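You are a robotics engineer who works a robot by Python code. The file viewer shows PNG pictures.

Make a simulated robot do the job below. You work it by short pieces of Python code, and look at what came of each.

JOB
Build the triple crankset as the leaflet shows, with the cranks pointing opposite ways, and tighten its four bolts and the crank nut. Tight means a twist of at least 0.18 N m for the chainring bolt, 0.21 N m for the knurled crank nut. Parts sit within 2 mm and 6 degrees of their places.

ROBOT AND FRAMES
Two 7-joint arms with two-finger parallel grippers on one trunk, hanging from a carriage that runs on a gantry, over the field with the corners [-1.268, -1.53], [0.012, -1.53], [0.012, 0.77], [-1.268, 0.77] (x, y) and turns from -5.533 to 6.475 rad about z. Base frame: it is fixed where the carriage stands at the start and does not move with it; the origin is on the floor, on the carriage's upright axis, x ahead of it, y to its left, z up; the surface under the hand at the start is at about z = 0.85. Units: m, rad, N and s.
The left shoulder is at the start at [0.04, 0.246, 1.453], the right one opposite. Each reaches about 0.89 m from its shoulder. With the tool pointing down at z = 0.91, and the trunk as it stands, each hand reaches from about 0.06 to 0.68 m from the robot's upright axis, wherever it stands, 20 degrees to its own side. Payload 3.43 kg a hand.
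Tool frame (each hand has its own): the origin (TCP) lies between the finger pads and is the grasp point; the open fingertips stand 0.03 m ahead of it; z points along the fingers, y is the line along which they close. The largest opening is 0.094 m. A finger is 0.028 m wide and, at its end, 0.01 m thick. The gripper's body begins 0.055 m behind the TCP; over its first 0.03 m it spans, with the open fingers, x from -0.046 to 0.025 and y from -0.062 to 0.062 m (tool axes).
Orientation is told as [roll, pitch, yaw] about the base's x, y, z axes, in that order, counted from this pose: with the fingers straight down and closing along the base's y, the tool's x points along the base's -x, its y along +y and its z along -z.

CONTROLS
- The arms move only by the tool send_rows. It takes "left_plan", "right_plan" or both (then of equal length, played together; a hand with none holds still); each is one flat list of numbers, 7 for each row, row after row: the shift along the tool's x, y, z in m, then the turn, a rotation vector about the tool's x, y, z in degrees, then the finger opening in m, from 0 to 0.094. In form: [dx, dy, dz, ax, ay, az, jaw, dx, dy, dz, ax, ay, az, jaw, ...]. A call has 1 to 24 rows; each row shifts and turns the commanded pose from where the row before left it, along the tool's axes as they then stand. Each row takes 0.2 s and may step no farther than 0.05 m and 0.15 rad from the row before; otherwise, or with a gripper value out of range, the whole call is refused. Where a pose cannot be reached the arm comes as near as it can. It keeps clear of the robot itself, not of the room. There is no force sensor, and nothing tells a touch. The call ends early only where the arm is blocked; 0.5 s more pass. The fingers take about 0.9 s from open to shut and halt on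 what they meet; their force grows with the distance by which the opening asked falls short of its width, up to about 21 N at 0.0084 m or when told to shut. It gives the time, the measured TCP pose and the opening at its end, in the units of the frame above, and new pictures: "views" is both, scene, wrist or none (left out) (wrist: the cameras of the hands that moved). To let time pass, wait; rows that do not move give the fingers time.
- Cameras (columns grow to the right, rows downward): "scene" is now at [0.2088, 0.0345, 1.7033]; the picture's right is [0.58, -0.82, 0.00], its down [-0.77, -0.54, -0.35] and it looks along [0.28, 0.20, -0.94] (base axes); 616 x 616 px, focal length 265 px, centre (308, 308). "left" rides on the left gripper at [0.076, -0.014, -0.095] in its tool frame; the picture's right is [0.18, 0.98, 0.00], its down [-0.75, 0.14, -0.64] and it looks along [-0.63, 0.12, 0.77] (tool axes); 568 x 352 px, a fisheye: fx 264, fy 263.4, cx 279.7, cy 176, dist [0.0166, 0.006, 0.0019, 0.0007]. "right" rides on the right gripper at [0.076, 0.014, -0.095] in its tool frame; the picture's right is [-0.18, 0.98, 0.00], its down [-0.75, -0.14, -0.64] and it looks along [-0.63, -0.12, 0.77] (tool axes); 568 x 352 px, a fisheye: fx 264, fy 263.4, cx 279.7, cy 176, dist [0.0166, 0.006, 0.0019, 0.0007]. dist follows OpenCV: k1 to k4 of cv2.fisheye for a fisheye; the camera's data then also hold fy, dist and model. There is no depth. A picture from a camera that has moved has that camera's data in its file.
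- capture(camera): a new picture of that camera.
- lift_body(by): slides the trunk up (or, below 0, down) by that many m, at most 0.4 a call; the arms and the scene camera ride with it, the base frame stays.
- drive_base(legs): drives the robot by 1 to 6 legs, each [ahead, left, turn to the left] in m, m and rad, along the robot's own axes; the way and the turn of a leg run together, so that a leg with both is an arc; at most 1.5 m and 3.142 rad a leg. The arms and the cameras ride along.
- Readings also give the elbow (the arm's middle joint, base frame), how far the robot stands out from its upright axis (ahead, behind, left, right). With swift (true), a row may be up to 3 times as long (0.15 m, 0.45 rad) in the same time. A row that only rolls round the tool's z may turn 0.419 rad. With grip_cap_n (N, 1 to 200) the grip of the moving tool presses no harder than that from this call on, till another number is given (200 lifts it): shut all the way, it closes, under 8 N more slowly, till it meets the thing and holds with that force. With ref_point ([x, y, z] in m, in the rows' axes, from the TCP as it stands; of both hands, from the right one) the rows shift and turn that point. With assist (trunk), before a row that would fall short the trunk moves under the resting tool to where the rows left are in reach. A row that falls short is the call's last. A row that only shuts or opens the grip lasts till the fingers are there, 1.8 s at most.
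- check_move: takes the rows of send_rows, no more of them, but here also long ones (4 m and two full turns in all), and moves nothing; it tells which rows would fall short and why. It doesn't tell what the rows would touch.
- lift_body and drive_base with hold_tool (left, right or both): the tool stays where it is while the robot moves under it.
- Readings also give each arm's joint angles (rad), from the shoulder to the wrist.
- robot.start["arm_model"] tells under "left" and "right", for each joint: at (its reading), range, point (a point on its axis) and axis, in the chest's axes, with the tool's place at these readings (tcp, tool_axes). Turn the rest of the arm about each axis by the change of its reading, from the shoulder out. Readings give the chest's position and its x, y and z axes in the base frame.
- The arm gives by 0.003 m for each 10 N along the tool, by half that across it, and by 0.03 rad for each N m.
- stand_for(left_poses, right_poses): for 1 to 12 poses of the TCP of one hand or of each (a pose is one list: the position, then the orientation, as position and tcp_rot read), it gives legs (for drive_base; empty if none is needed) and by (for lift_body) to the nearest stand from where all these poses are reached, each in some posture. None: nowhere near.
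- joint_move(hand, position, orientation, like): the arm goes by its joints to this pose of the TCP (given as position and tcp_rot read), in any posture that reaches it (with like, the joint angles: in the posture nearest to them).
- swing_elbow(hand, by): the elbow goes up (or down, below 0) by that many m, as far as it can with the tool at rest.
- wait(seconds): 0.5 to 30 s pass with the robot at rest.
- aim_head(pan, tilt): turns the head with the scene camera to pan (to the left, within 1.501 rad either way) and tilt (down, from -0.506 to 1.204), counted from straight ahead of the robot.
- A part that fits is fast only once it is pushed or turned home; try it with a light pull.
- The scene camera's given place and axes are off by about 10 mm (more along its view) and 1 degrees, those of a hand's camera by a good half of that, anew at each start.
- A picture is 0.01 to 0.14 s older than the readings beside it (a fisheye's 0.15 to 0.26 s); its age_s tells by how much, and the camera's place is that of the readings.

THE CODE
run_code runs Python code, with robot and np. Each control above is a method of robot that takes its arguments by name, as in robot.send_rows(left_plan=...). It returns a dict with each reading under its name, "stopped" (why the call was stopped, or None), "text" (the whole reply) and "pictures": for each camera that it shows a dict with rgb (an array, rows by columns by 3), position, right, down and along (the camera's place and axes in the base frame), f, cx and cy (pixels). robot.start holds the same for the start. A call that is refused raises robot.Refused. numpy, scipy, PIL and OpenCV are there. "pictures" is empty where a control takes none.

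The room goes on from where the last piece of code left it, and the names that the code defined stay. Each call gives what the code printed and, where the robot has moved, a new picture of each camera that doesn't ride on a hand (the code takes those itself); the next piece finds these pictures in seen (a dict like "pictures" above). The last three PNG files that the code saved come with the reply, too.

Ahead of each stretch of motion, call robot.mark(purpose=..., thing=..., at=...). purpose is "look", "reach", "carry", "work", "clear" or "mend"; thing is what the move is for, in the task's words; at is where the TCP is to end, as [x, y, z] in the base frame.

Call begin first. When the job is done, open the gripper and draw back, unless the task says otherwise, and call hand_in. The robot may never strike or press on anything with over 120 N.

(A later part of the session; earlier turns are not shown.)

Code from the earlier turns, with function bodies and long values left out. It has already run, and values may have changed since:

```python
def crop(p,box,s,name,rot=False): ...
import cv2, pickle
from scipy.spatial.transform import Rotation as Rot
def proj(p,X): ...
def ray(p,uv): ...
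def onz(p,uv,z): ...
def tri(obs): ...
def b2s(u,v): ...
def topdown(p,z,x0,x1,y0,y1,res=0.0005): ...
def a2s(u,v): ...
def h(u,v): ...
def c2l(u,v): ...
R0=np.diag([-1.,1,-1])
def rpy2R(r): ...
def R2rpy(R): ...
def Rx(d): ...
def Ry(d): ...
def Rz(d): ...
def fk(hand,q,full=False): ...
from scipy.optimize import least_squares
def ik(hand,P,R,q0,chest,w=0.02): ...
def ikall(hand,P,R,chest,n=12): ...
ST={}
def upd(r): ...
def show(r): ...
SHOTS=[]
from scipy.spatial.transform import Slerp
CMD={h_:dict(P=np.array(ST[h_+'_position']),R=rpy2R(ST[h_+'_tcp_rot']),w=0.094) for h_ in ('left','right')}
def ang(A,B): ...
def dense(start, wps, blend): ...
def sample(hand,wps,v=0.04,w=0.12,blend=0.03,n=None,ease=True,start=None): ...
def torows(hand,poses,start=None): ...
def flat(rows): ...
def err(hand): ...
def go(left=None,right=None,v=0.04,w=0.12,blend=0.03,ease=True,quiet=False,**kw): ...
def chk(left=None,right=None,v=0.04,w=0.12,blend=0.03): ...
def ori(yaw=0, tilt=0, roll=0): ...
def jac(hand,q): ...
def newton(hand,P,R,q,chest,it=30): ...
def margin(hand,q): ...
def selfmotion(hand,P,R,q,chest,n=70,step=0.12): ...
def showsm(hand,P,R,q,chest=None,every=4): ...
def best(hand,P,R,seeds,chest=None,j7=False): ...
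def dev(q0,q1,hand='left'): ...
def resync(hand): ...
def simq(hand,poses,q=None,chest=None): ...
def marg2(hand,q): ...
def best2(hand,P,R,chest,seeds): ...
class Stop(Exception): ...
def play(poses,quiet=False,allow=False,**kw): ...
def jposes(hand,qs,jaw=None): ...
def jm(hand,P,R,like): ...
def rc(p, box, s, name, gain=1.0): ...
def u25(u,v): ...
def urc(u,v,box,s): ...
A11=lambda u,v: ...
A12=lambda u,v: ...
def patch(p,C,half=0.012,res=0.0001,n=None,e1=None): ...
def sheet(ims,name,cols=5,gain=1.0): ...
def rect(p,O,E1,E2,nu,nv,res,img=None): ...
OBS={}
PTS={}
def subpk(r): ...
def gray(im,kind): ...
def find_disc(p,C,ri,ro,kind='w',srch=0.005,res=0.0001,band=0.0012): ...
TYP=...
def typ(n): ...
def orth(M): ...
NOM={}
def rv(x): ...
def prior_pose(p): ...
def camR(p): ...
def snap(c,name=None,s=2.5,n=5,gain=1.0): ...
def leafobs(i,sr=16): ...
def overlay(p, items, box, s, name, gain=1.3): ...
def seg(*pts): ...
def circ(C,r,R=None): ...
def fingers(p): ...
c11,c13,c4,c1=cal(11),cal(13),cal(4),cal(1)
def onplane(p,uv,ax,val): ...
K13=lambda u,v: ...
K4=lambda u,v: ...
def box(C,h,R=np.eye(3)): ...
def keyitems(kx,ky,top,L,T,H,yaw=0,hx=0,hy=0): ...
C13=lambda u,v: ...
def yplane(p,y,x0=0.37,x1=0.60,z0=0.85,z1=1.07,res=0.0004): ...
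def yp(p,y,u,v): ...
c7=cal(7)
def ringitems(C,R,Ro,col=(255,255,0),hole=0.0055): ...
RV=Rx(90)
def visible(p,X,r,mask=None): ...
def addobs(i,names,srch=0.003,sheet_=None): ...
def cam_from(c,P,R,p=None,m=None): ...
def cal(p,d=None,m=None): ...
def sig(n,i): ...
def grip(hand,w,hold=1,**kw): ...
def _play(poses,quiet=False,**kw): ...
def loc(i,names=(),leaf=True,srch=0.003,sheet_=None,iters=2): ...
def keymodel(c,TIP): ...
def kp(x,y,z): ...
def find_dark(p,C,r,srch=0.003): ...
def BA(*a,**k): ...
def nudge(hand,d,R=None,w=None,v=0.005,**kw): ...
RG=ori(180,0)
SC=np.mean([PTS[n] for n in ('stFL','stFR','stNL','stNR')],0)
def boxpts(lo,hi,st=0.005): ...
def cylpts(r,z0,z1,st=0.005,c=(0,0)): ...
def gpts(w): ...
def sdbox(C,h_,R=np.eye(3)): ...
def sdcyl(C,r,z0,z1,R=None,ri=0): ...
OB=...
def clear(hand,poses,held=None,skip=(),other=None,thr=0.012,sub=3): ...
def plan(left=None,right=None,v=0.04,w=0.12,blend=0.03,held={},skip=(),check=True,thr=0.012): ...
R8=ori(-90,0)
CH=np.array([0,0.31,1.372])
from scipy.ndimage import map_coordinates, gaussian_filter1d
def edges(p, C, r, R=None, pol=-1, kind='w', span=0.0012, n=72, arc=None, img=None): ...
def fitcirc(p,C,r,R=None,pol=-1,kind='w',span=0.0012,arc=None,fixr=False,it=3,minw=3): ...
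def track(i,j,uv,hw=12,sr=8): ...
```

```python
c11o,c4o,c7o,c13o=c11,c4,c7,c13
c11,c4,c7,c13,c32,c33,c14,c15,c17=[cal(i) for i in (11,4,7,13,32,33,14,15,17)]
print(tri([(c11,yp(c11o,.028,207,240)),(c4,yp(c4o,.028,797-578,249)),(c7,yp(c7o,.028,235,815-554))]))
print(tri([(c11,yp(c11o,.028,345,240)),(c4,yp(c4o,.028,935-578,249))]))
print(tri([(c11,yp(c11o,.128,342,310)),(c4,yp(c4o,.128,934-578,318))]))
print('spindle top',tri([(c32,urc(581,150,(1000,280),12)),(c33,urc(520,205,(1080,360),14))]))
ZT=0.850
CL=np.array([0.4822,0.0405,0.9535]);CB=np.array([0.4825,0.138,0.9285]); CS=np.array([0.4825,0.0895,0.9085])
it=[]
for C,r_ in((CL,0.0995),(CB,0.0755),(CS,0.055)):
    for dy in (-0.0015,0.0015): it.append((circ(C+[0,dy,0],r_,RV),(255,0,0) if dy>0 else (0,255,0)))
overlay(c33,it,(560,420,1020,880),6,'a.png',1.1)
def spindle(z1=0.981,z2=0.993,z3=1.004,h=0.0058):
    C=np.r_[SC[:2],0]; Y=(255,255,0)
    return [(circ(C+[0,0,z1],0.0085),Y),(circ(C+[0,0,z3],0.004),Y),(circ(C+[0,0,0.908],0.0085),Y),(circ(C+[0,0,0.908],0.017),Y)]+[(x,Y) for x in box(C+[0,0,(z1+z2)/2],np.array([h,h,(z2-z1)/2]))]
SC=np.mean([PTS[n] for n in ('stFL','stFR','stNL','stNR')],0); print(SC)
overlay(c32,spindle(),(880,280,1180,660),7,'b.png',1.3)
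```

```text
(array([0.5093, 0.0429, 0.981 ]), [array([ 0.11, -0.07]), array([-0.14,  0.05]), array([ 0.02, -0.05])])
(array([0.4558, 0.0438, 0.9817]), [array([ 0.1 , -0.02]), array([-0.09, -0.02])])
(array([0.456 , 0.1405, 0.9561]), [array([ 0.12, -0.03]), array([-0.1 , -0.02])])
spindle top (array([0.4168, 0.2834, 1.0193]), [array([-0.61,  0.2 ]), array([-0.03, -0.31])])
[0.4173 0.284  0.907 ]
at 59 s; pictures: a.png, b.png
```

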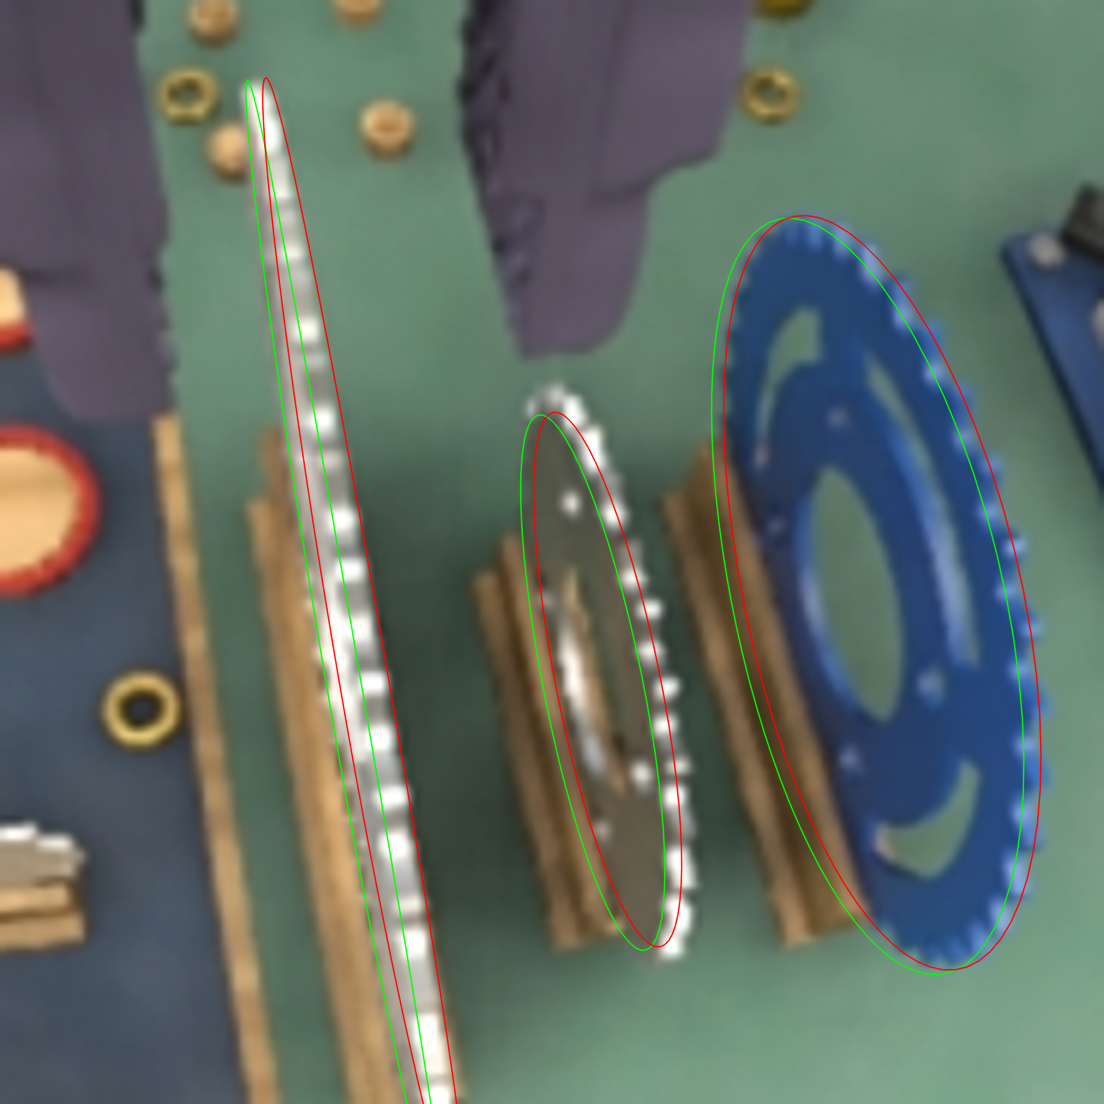

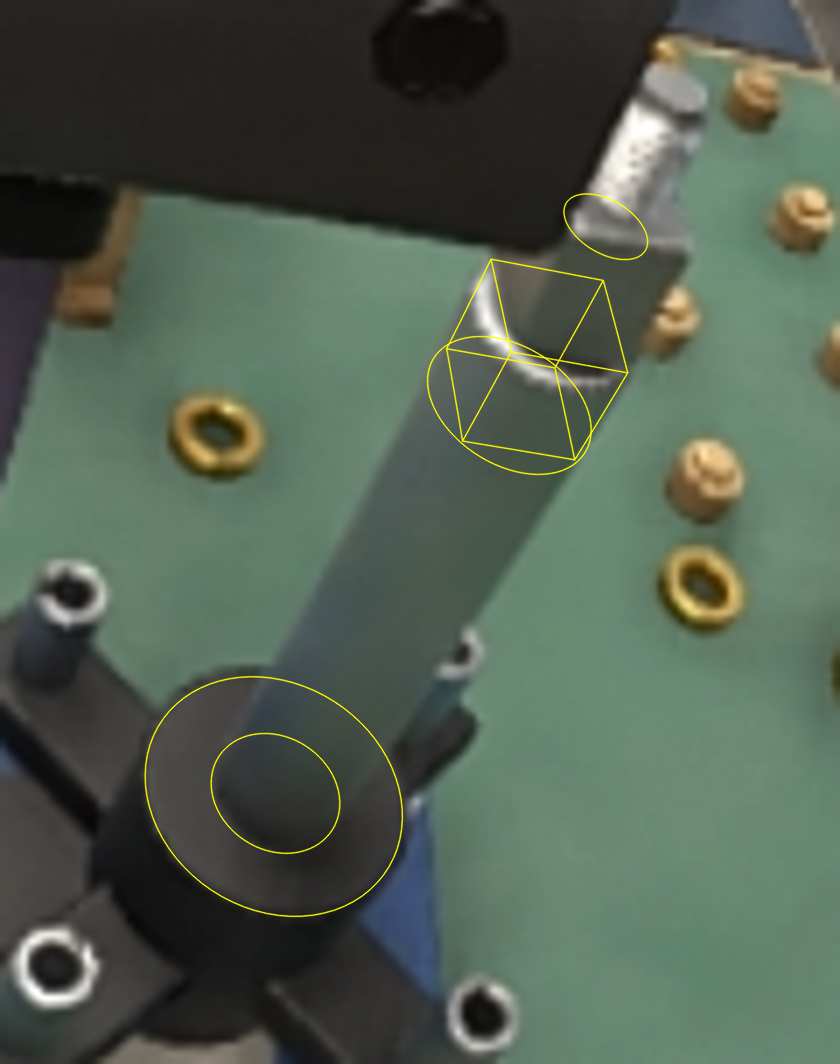

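```python
OB['spindle']=sdcyl(SC,0.0085,0.88,1.006); OB['thread']=sdcyl(SC,0.004,1.0,1.0195); OB['hub']=sdcyl(SC,0.017,0.86,0.910); OB['table']=sdbox([0.54,-0.5,ZT-0.02],[0.33,1.055,0.02])
OB['crank']=sdbox([0.51,0.284,0.874],[0.09,0.0113,0.006]); OB['plate']=sdbox([0.4925,0.284,0.854],[0.119,0.04,0.004])
CL=np.array([0.4825,0.0415,0.9543]); OB['ringL']=sdcyl(CL,0.0995,-0.0015,0.0015,RV)
WR=[([CL[0]-0.0013,CL[1]-0.0008,1.0235],RG,0.018)]
WL=[([0.5015,0.262,0.95],R8,0.03),([0.5015,0.2565,0.913],R8,0.03)]
PS=plan(left=WL,right=WR,v=0.025)
```

```text
left 6 rows; near: {'crank': (0.0037, 'tip', 6)}
right 6 rows; near: {'ringL': (0.0067, 'finger', 6)}
every row is in reach
at 59 s; pictures: scene
```

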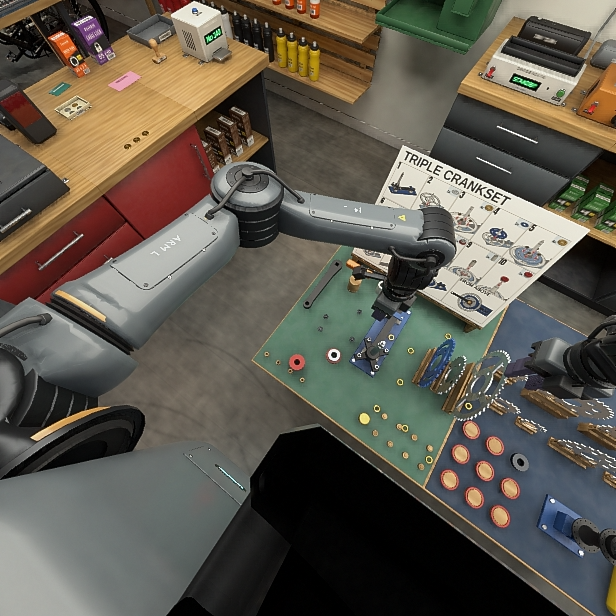

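```python
play(PS)
a=snap('left','a.png',gain=1.2); b=snap('right','b.png')
```

```text
left t 61.4 P [0.5027, 0.2555, 0.9134] w 0.0302 err mm [ 1.2 -1.   0.4] deg [ 0.12 -0.23  0.22] q [1.344, -0.159, -1.923, 0.918, -1.189, 0.003, 1.117] cz 1.3707
right t 61.4 P [0.4814, 0.0426, 1.0224] w 0.018 err mm [ 0.2  1.9 -1.1] deg [ 0.23 -0.23 -0.02] q [1.761, 0.764, -2.112, 1.768, -1.138, 0.054, -0.588] cz 1.3707
shot 34 left
shot 35 right
at 61 s; pictures: scene, a.png, b.png
```

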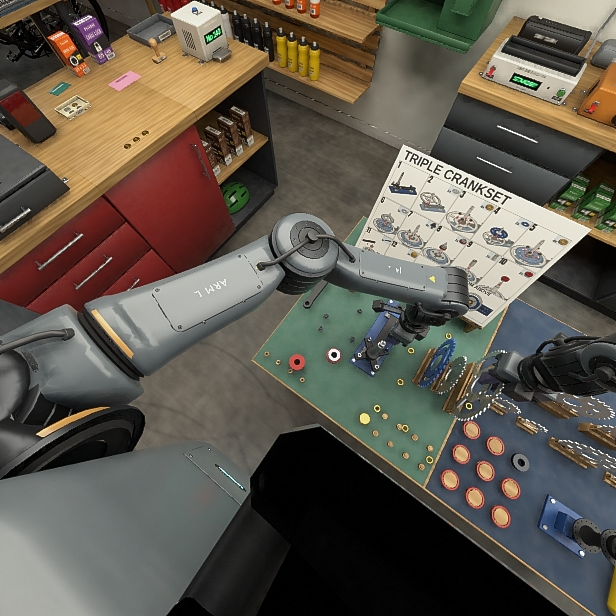

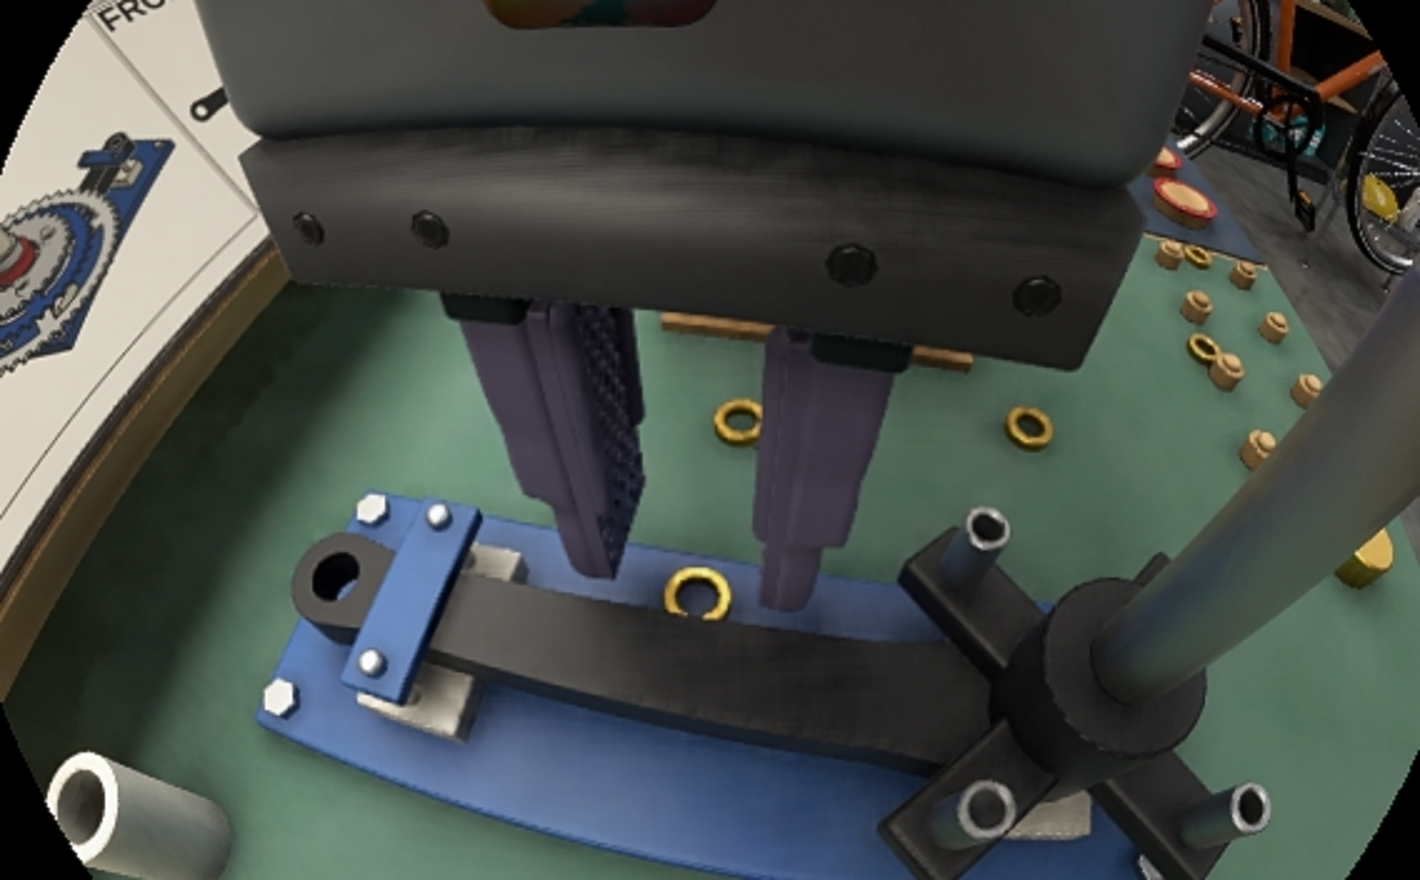

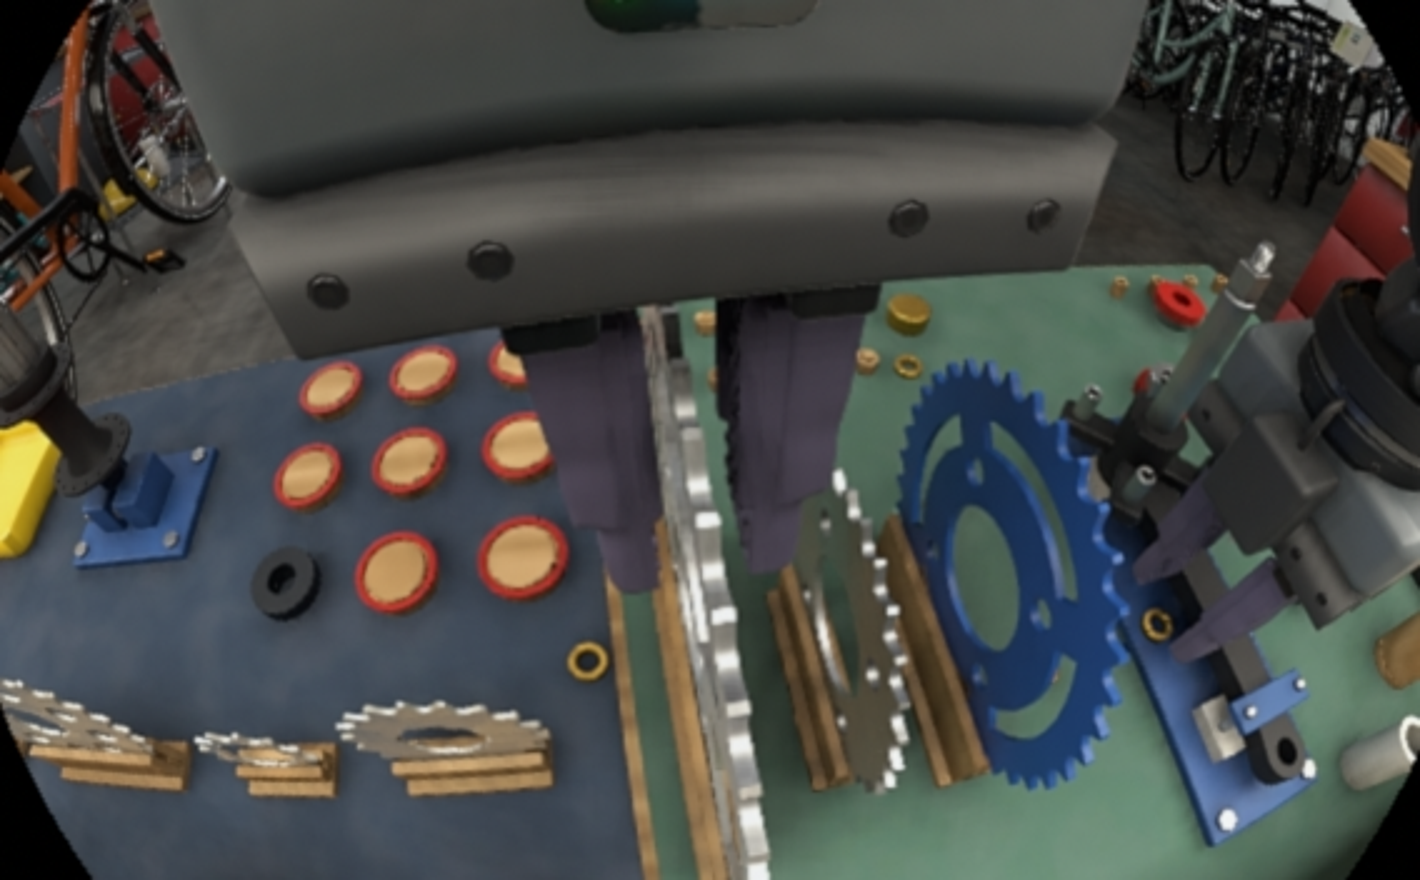

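```python
ims=[]
c34=loc(34,['stFL','stNL','stFR','scFL','scFR','sp3'],sheet_=ims,leaf=False); c35=loc(35,['stFR','stNR','scFR','sp4','sp7'],leaf=False,sheet_=ims)
f=find_disc(c34,[0.5024,0.2608,0.862],0.006,0.009,'brass'); print(f)
print('spacer out',fitcirc(c34,f[0],0.009,None,-1,'brass',arc=(170,370)),'in',fitcirc(c34,f[0],0.0058,None,1,'brass',arc=(170,370)))
for n in ('stFL','stFR','stNL'): print(n,fitcirc(c34,PTS[n],0.005,None,-1,'w',0.001),fitcirc(c34,PTS[n],0.0032,None,1,'w',0.001))
print('sp3',fitcirc(c34,PTS['sp3'],0.009,None,-1,'brass'),fitcirc(c34,PTS['sp3'],0.0058,None,1,'brass'))
sheet(ims+[patch(c34,f[0],0.012,0.012/70)],'c.png',9,1.3)
overlay(c34,fingers(c34),(500,440,900,660),8,'a.png',1.6)
overlay(c35,fingers(c35)+[(circ(CL+[0,dy,0],0.0995,RV),(255,0,0)) for dy in (-.0015,.0015)],(520,300,880,660),7,'b.png',1.3)
```

```text
loc 34 6 rms 0.15 max 0.24 stFL d [-0.9 -0.5 -1.4  0.4  0.2 -0.1] true-cmd [ 0.7 -1.7 -1. ] [ 3.1 -2.8  3.7]
loc 35 5 rms 0.14 max 0.26 sp4 d [ 0.6 -0.2 -0.3 -0.3 -0.6 -0. ] true-cmd [ 0.9  1.6 -0.6] [ 3.3 -4.7  0.1]
(array([0.5024, 0.2595, 0.862 ]), array([288.7335, 112.7652]), np.float64(76.60945403011854))
spacer out (array([0.5024, 0.2592, 0.862 ]), np.float64(0.00815918656376646), 9.069819849005851e-05) in (array([0.5024, 0.2593, 0.862 ]), np.float64(0.005592857135360901), 0.00010047079474053488)
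stFL (array([0.4441, 0.311 , 0.907 ]), np.float64(0.004838880582218552), 0.00010744281003957195) (array([0.4441, 0.3109, 0.907 ]), np.float64(0.0032901027610979378), 8.186964258748494e-05)
stFR (array([0.4439, 0.257 , 0.907 ]), np.float64(0.004571925347033349), 0.00010552548053919035) (array([0.4441, 0.2571, 0.907 ]), np.float64(0.0033115582421541306), 0.00014485237006001556)
stNL (array([0.3907, 0.3108, 0.907 ]), np.float64(0.004764577698113307), 0.00014045102994110628) (array([0.3905, 0.3107, 0.907 ]), np.float64(0.0031504620163367294), 9.205934949654415e-05)
sp3 (array([0.4058, 0.176 , 0.8541]), np.float64(0.008309252513060934), 0.00015139064094109103) (array([0.4059, 0.1762, 0.8541]), np.float64(0.005199094631917019), 8.014740130370604e-05)
at 61 s; pictures: c.png, a.png, b.png
```

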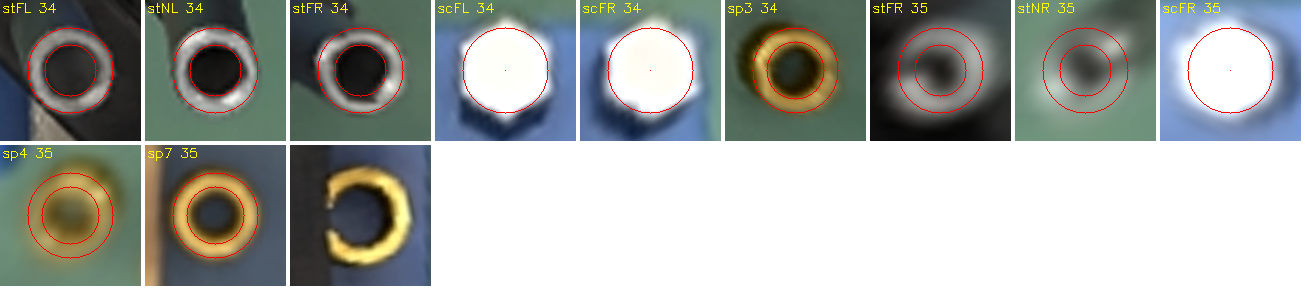

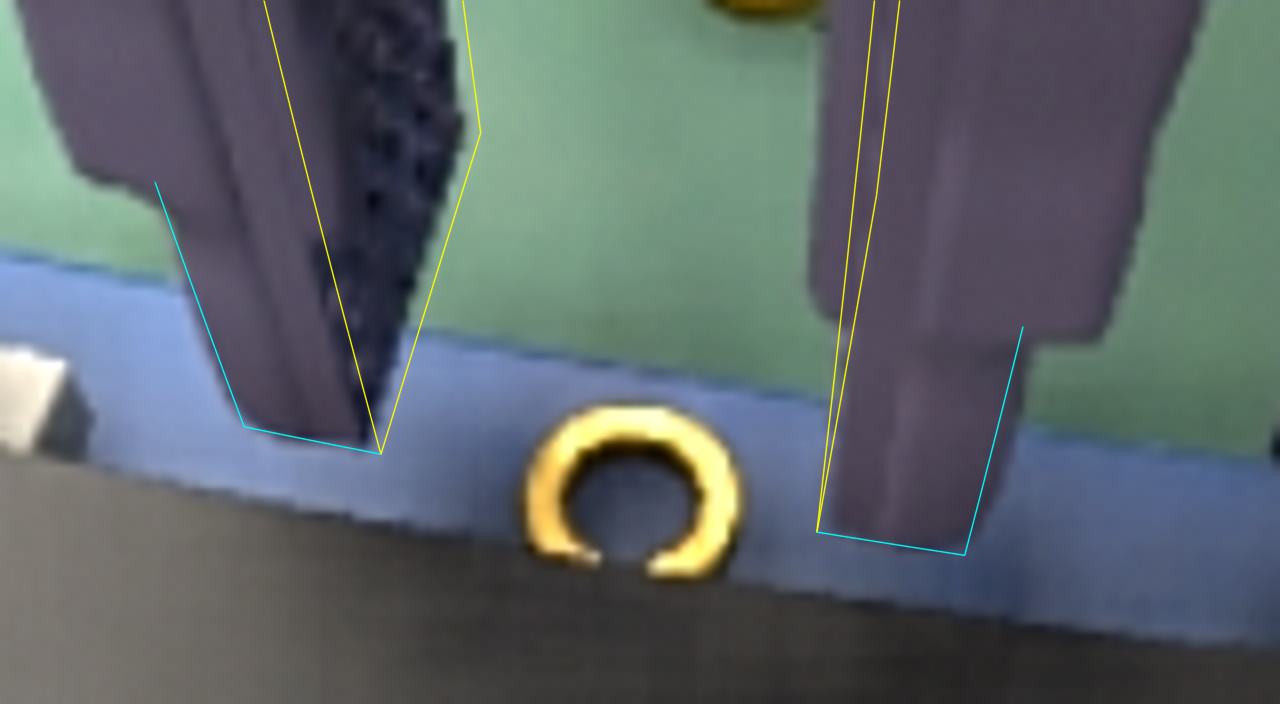

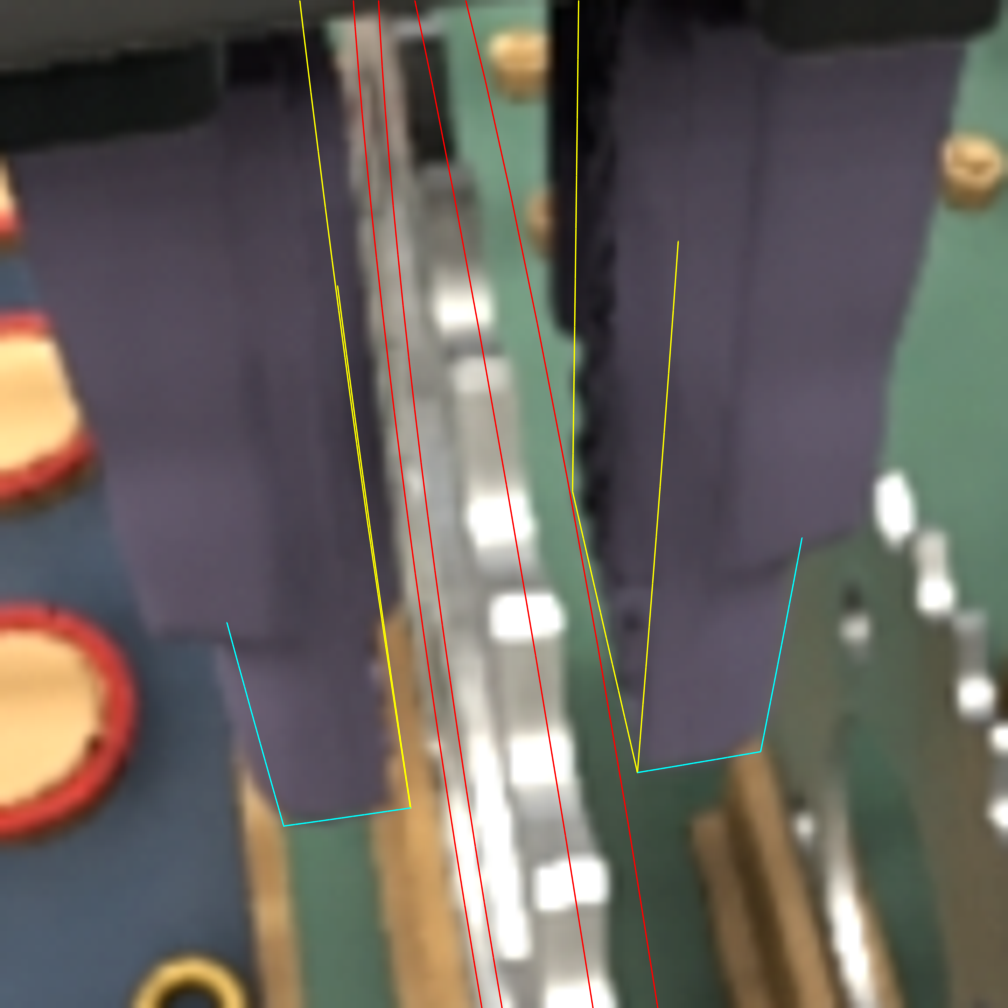

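```python
print(tri([(cal(23),OBS['p8'][23]),(cal(33),OBS['p8'][33]),(c34,proj(c34,[0.5024,0.2593,0.862])[0]),(c35,find_disc(c35,[0.5024,0.2593,0.862],0.0056,0.0085,'brass')[1])]))
TYP['sp']=TYP['p8']=(0.0056,0.0084,'brass'); TYP['st']=(0.0032,0.0049,'w')
d=np.array([0.5024,0.2528,0.8882])-c34['P']; print(d)
go(left=[(CMD['left']['P']+d*[1,1,0.3],None,0.028),(CMD['left']['P']+d,None,0.026)],right=[(CMD['right']['P']+[0,-0.0012,0],None,0.012)],v=0.008,blend=0.004)
play({'left':[(CMD['left']['P'],CMD['left']['R'],0.011)],'right':[(CMD['right']['P'],CMD['right']['R'],0.0)]})
a=snap('left'); b=snap('right')
rc(a,(500,440,900,680),8,'a.png',1.5); rc(b,(520,300,880,660),6,'b.png',1.3); rc(b,(1060,480,1340,740),8,'c.png',1.5)
```

```text
(array([0.5024, 0.2597, 0.8625]), [array([-0.07, -0.68]), array([-0.12,  0.05]), array([ 0.16, -0.14]), array([-0.36,  0.26])])
[ 0.0002 -0.002  -0.0238]
left t 62.7 P [0.5046, 0.255, 0.8888] w 0.0264 err mm [ 2.9  0.5 -0.4] deg [ 0.12 -0.23  0.22] q [1.295, -0.195, -1.955, 0.824, -1.15, 0.012, 1.075] cz 1.3707
right t 62.7 P [0.4812, 0.0427, 1.0228] w 0.0124 err mm [ 0.   3.2 -0.7] deg [ 0.23 -0.34  0.03] q [1.763, 0.764, -2.112, 1.77, -1.14, 0.056, -0.588] cz 1.3707
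left t 63.7 P [0.5038, 0.2549, 0.8887] w 0.0159 err mm [ 2.1  0.4 -0.5] deg [ 0.12 -0.23  0.22] q [1.297, -0.19, -1.953, 0.833, -1.15, 0.009, 1.079] cz 1.3707
right t 63.7 P [0.4812, 0.0422, 1.0228] w 0.0074 err mm [ 0.   2.7 -0.7] deg [-0.   -0.34 -0.02] q [1.763, 0.763, -2.112, 1.77, -1.143, 0.054, -0.586] cz 1.3707
shot 36 left
shot 37 right
at 64 s; pictures: scene, a.png, b.png, c.png
```

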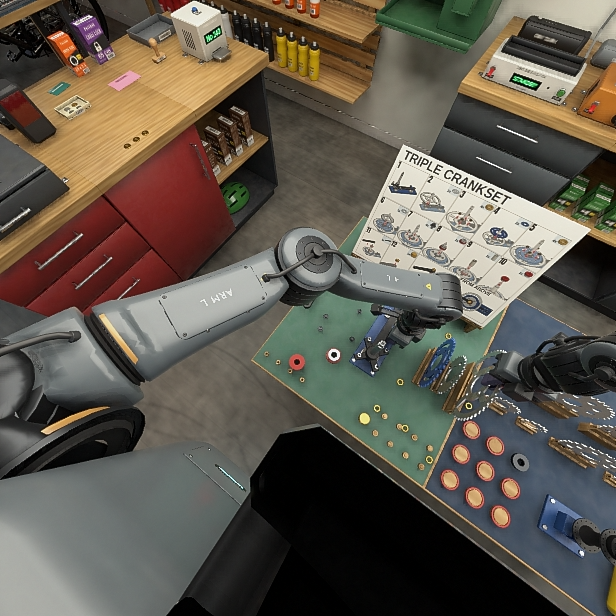

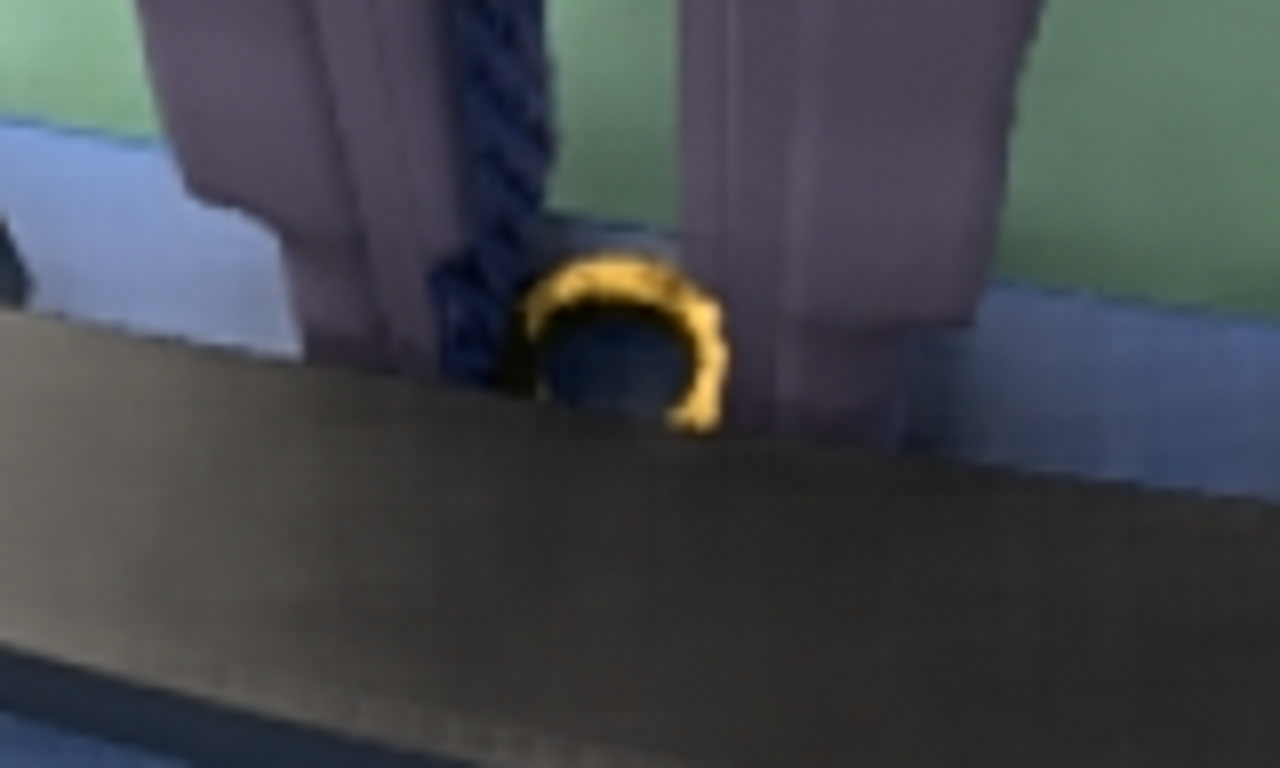

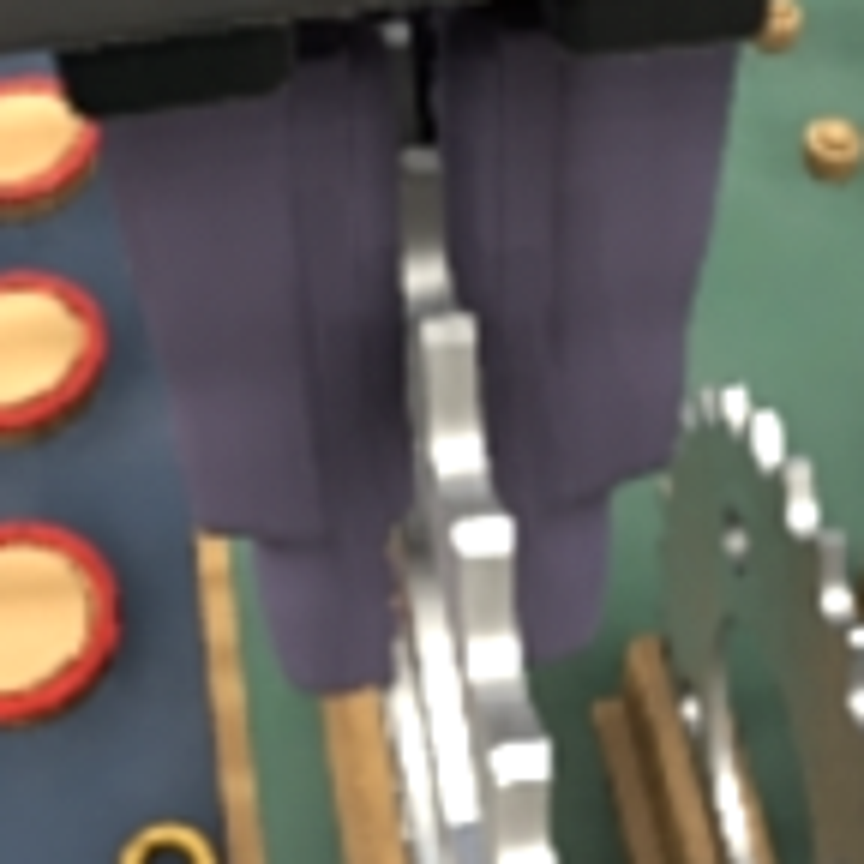

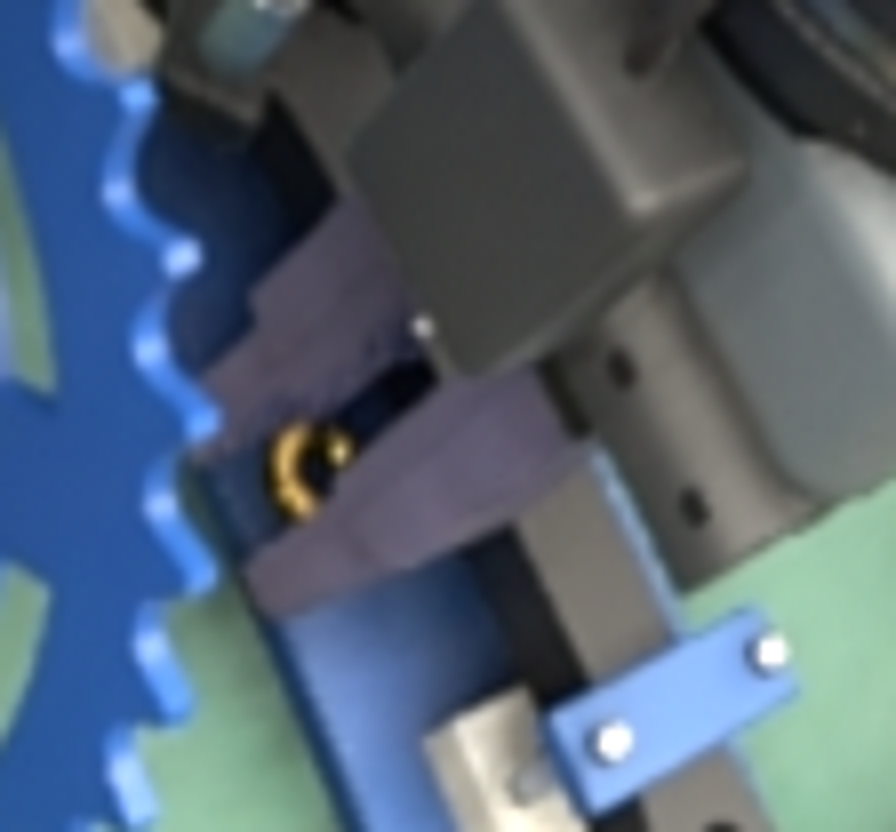

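```python
def ringpts(r,zc):
    X=np.concatenate([circ([0,0,0],rr)[:72] for rr in np.linspace(0.0255,r,5)]); return np.c_[X[:,0],np.zeros(len(X)),X[:,1]+zc]
ZC=0.069; HELD=ringpts(0.0995,ZC)
def RHt(tau,yaw=0,roll=0): return Rz(yaw)@Ry(tau)@Rx(roll)@Ry(-90)@Rz(90)@R0
def rp(C,R,zc=None): return np.array(C)-R@np.array([0,0,ZC if zc is None else zc])
RH=RHt(3.5); print(RH)
OBringL=OB.pop('ringL')
P0=CMD['right']['P']
mid=Rot.from_matrix([RG,RH]); sl=Slerp([0,1],mid); 
WR=[(P0+[0,0,0.065],RG),(P0+[-0.06,0.0,0.11],sl(0.15).as_matrix()),([0.345,0.12,1.13],sl(0.65).as_matrix()),(rp([SC[0],SC[1],1.05],RH),RH)]
WL=[(CMD['left']['P']+[0,0,0.06],R8),([0.49,0.36,1.04],R8),([0.45,0.43,1.08],R8)]
PS=plan(left=WL,right=WR,held={'right':HELD},thr=0.025)
print(np.round(simq('right',PS['right'])[1::3],2))
```

```text
[[-0.     -0.061   0.9981]
 [-1.      0.      0.    ]
 [-0.     -0.9981 -0.061 ]]
left 20 rows; near: {'table': (0.0122, 'tip', 1), 'plate': (0.0042, 'tip', 1), 'crank': (0.0042, 'tip', 2), 'spider135': (0.0219, 'finger', 1)}
right 20 rows; near: {'table': (0.0128, 'held', 1), 'rackL': (-0.01, 'held', 1), 'ringS': (0.0147, 'held', 6), 'ringB': (-0.0012, 'held', 9), 'thread': (0.0246, 'held', 16), 'hand': (0.034, 'held', 20)}
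right hand would fall short: row 9, 10, 11, 12, 13, 14, 15, 16, 17, 18, 19, 20 (row 9: joint 4 at its end (1 is at the shoulder); short by 0.01 m and 0.087 rad; another posture of the arm reaches the last pose; with assist the robot looks for a place from which the rows are in reach)
[[ 1.88  0.82 -2.07  1.86 -1.24  0.13 -0.55]
 [ 1.98  1.16 -1.99  2.26 -1.16 -0.02 -0.26]
 [ 1.91  1.34 -2.    2.49 -0.95 -0.33 -0.08]
 [ 1.73  1.47 -2.1   2.66 -0.51 -0.74 -0.2 ]
 [ 0.93  1.01 -2.2   2.69  1.51 -0.82 -1.75]
 [ 0.6   0.49 -2.02  2.36  1.94 -0.53 -1.95]
 [ 0.48  0.2  -1.95  1.95  2.01 -0.4  -1.73]]
at 64 s; pictures: scene
```

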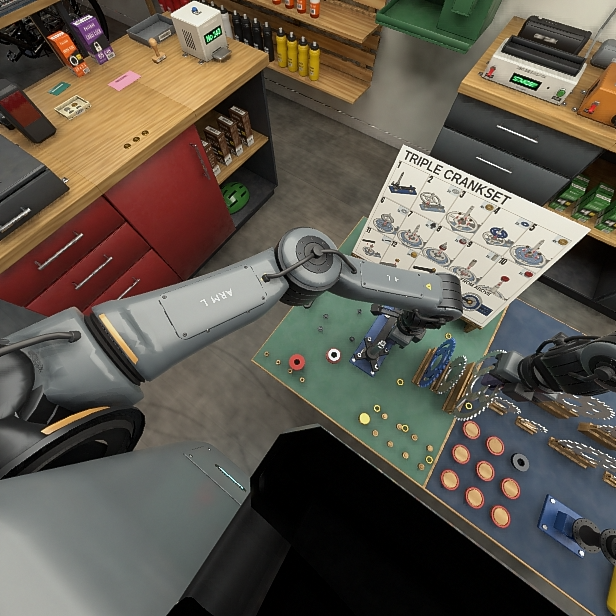

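```python
def simopt(hand,poses,q=None,gain=0.25):
    q=np.array(ST[hand+'_joint angles']) if q is None else np.array(q); out=[]
    for p,r,j in poses:
        q,ok=newton(hand,p,r,q,CH); J=jac(hand,q)[2]; nv=np.linalg.svd(J)[2][-1]; cand=[newton(hand,p,r,q+nv*s,CH)[0] for s in np.linspace(-gain,gain,7)]
        q=min(cand,key=lambda x:np.exp(-marg2(hand,x)*6).sum()); out.append(q.copy())
    return np.array(out)
def sw(yaw,tilt):  # hang -> level, about the tool's x
    return Rz(yaw-90)@Ry(-tilt)@Rz(90)@R0
print(np.abs(sw(90,86.5)-RH).max(),np.abs(sw(180,0)-RG).max())
for WR in ([(P0+[0,0,0.06],RG),([0.48,0.02,1.14],sw(150,15)),([0.47,0.03,1.15],sw(110,50)),([0.44,0.10,1.09],sw(90,80)),(rp([SC[0],SC[1],1.05],RH),RH)],
           [(P0+[0,0,0.06],RG),([0.48,0.02,1.15],sw(140,10)),([0.48,0.05,1.15],sw(90,45)),([0.44,0.12,1.08],sw(80,80)),(rp([SC[0],SC[1],1.05],RH),RH)]):
    PS=plan(left=WL,right=WR,held={'right':HELD},thr=0.025,blend=0.04)
    Q=simopt('right',PS['right']); print(np.round(np.c_[Q,[marg2('right',q).min() for q in Q]][1::2],2))
```

```text
1.942890293094024e-16 3.2162452993532727e-16
left 25 rows; near: {'table': (0.0116, 'tip', 1), 'plate': (0.0036, 'tip', 1), 'crank': (0.0042, 'tip', 2), 'spider135': (0.0218, 'finger', 1)}
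right 25 rows; near: {'table': (0.0129, 'held', 1), 'rackL': (-0.01, 'held', 1), 'ringS': (0.02, 'held', 7), 'ringB': (0.0229, 'held', 10), 'hand': (0.034, 'held', 25)}
every row is in reach
[[ 1.96  0.78 -2.18  1.84 -1.16  0.18 -0.51  0.3 ]
 [ 1.99  0.9  -2.13  1.89 -1.15  0.2  -0.35  0.32]
 [ 2.02  1.02 -2.09  1.93 -1.13  0.21 -0.18  0.34]
 [ 1.97  1.16 -2.    2.04 -1.06  0.09 -0.03  0.4 ]
 [ 1.78  1.3  -1.8   2.15 -0.98 -0.08  0.09  0.36]
 [ 1.51  1.4  -1.57  2.26 -0.86 -0.27  0.19  0.25]
 [ 1.08  1.46 -1.25  2.36 -0.65 -0.49  0.22  0.15]
 [ 0.54  1.42 -1.02  2.43 -0.08 -0.81 -0.14  0.08]
 [ 0.29  1.11 -1.19  2.4   0.93 -0.8  -1.07  0.11]
 [-0.09  0.66 -0.97  2.31  1.1  -0.45 -1.55  0.21]
 [-0.26  0.38 -0.97  2.24  1.05 -0.22 -1.76  0.27]
 [-0.29  0.21 -1.1   2.11  1.1  -0.02 -1.84  0.21]]
left 27 rows; near: {'table': (0.0114, 'tip', 1), 'plate': (0.0034, 'tip', 1), 'crank': (0.0042, 'tip', 3), 'spider135': (0.0218, 'finger', 1)}
right 27 rows; near: {'table': (0.0128, 'held', 1), 'rackL': (-0.01, 'held', 1), 'hand': (0.034, 'held', 27)}
right hand would fall short: row 21, 22, 23, 24 (row 21: joint 3, 6 at its end (1 is at the shoulder); short by 0.04 m and 0.052 rad; another posture of the arm reaches the last pose; with assist the robot looks for a place from which the rows are in reach)
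[[ 1.95  0.77 -2.18  1.84 -1.17  0.18 -0.51  0.3 ]
 [ 2.03  0.83 -2.19  1.88 -1.15  0.21 -0.3   0.32]
 [ 2.06  0.91 -2.16  1.91 -1.16  0.21 -0.09  0.3 ]
 [ 2.08  0.98 -2.12  1.97 -1.16  0.18  0.12  0.31]
 [ 2.03  1.08 -2.04  2.08 -1.12  0.    0.33  0.35]
 [ 1.96  1.14 -1.97  2.18 -1.08 -0.2   0.53  0.33]
 [ 1.88  1.17 -1.92  2.27 -1.05 -0.43  0.74  0.24]
 [ 1.85  1.13 -1.94  2.34 -1.05 -0.67  1.    0.17]
 [ 1.63  1.04 -1.88  2.4  -1.05 -1.09  1.17  0.11]
 [ 1.58  0.86 -2.11  2.38 -0.82 -1.56  1.2   0.13]
 [ 1.4   0.63 -2.18  2.27 -0.73 -1.96  1.27  0.04]
 [ 1.39  0.35 -2.31  2.23 -0.45 -2.12  1.14 -0.11]
 [ 1.33  0.11 -2.35  2.14 -0.32 -2.22  1.06 -0.22]]
at 64 s; pictures: scene
```

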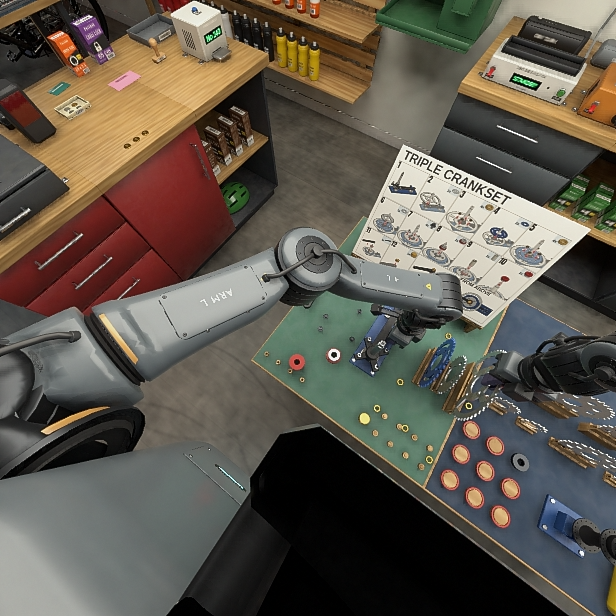

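```python
def ringway(P0,Rg,zc,a=(0.49,0.02,1.15,150,15),b=(0.49,0.03,1.17,120,50),c=(0.46,0.12,1.10,100,80),lift=0.06,tau=3.5,zt=1.05):
    R=RHt(tau); return [(P0+[0,0,lift],Rg),(a[:3],sw(*a[3:])),(b[:3],sw(*b[3:])),(c[:3],sw(*c[3:])),(rp([SC[0],SC[1],zt],R,zc),R)]
for b_,c_ in [((0.49,0.03,1.17,120,50),(0.46,0.12,1.10,100,80)),((0.50,0.04,1.16,130,50),(0.46,0.14,1.09,110,80)),((0.50,0.04,1.15,120,50),(0.47,0.13,1.08,105,80)),((0.50,0.06,1.15,135,55),(0.45,0.17,1.08,115,82))]:
    WR=ringway(P0,RG,ZC,b=b_,c=c_)
    PS=plan(left=WL,right=WR,held={'right':HELD},thr=0.035,blend=0.04,skip=('table','rackL','plate','crank','spider135','spider45'))
    Q=simopt('right',PS['right']); print(np.round(min(marg2('right',q).min() for q in Q),2),np.round(np.abs(np.diff(Q,axis=0)).max(),2),np.round(Q[-1],2))
```

```text
left 24 rows; near: {'spindle': (0.0289, 'rail', 6), 'clamp': (0.0251, 'finger', 1), 'stFR': (0.03, 'finger', 2), 'thread': (0.0321, 'rail', 8)}
right 24 rows; near: {'ringS': (0.0234, 'held', 6), 'ringB': (0.0312, 'held', 9), 'thread': (0.035, 'held', 23), 'hand': (0.034, 'held', 24)}
every row is in reach
0.13 0.46 [-0.29  0.19 -1.13  2.07  1.12  0.02 -1.84]
left 23 rows; near: {'spindle': (0.0289, 'rail', 6), 'clamp': (0.0251, 'finger', 1), 'stFR': (0.03, 'finger', 2), 'thread': (0.0322, 'rail', 7)}
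right 23 rows; near: {'ringS': (0.0234, 'held', 6), 'ringB': (0.0243, 'held', 9), 'thread': (0.0345, 'tip', 22), 'hand': (0.034, 'held', 23)}
every row is in reach
0.19 0.35 [-0.27  0.19 -1.15  2.07  1.14  0.01 -1.83]
left 24 rows; near: {'spindle': (0.0289, 'rail', 6), 'clamp': (0.0251, 'finger', 1), 'stFR': (0.03, 'finger', 2), 'thread': (0.0321, 'rail', 8)}
right 24 rows; near: {'ringS': (0.0235, 'held', 6), 'ringB': (0.0233, 'held', 10), 'thread': (0.0328, 'tip', 23), 'hand': (0.034, 'held', 24)}
every row is in reach
0.19 0.4 [-0.28  0.19 -1.15  2.07  1.14  0.01 -1.83]
left 22 rows; near: {'spindle': (0.0289, 'rail', 6), 'clamp': (0.0251, 'finger', 1), 'stFR': (0.03, 'finger', 2), 'thread': (0.0322, 'rail', 7)}
right 22 rows; near: {'ringS': (0.0232, 'held', 6), 'ringB': (0.0154, 'held', 9), 'thread': (0.033, 'tip', 21), 'hand': (0.034, 'held', 22)}
every row is in reach
0.19 0.34 [-0.28  0.19 -1.14  2.07  1.13  0.01 -1.84]
at 64 s; pictures: scene
```

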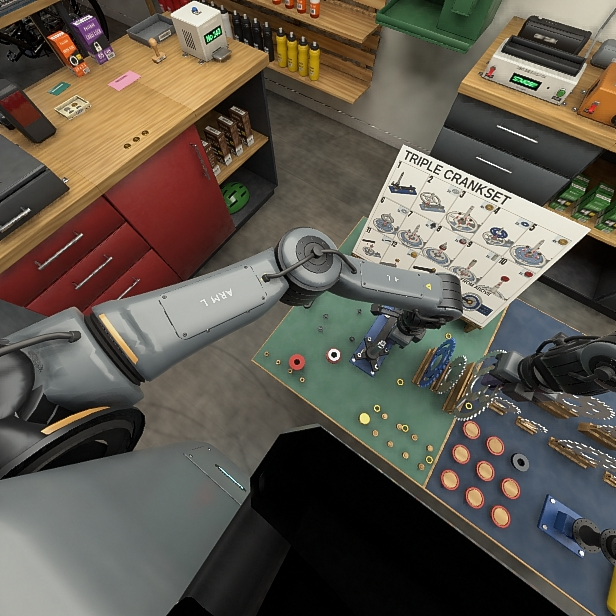

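```python
WR=ringway(P0,RG,ZC,a=(0.485,0.02,1.16,155,15),b=(0.50,0.04,1.172,130,50),c=(0.46,0.14,1.10,110,80),lift=0.08)
WL=[(CMD['left']['P']+[0,0,0.06],R8),([0.495,0.37,1.04],R8),([0.45,0.455,1.09],R8)]
PS=plan(left=WL,right=WR,held={'right':HELD},thr=0.035,blend=0.035,skip=('table','rackL','plate','crank','spider135','spider45'))
robot.mark(purpose='carry',thing='large chainring onto the studs',at=list(rp([SC[0],SC[1],0.90],RH)))
play(PS)
a=snap('left','a.png',gain=1.1); b=snap('right','b.png')
```

```text
left 23 rows; near: {'spindle': (0.0294, 'rail', 5), 'clamp': (0.0251, 'finger', 1), 'stFR': (0.03, 'finger', 2), 'thread': (0.0332, 'rail', 7)}
right 23 rows; near: {'ringS': (0.0309, 'held', 5), 'ringB': (0.0313, 'held', 9)}
every row is in reach
left t 69.0 P [0.4506, 0.452, 1.0909] w 0.0159 err mm [ 0.6 -3.   0.9] deg [ 0.23 -0.11  0.22] q [1.871, 0.51, -2.009, 1.901, -1.22, 0.155, 1.361] cz 1.3701
right t 69.0 P [0.3488, 0.2857, 1.0558] w 0.0074 err mm [0.3 1.7 1.6] deg [ 0.34 -0.02  0.13] q [-0.026, 0.26, -1.405, 2.042, 1.431, -0.11, -1.77] cz 1.3701
shot 38 left
shot 39 right
at 69 s; pictures: scene, a.png, b.png
```

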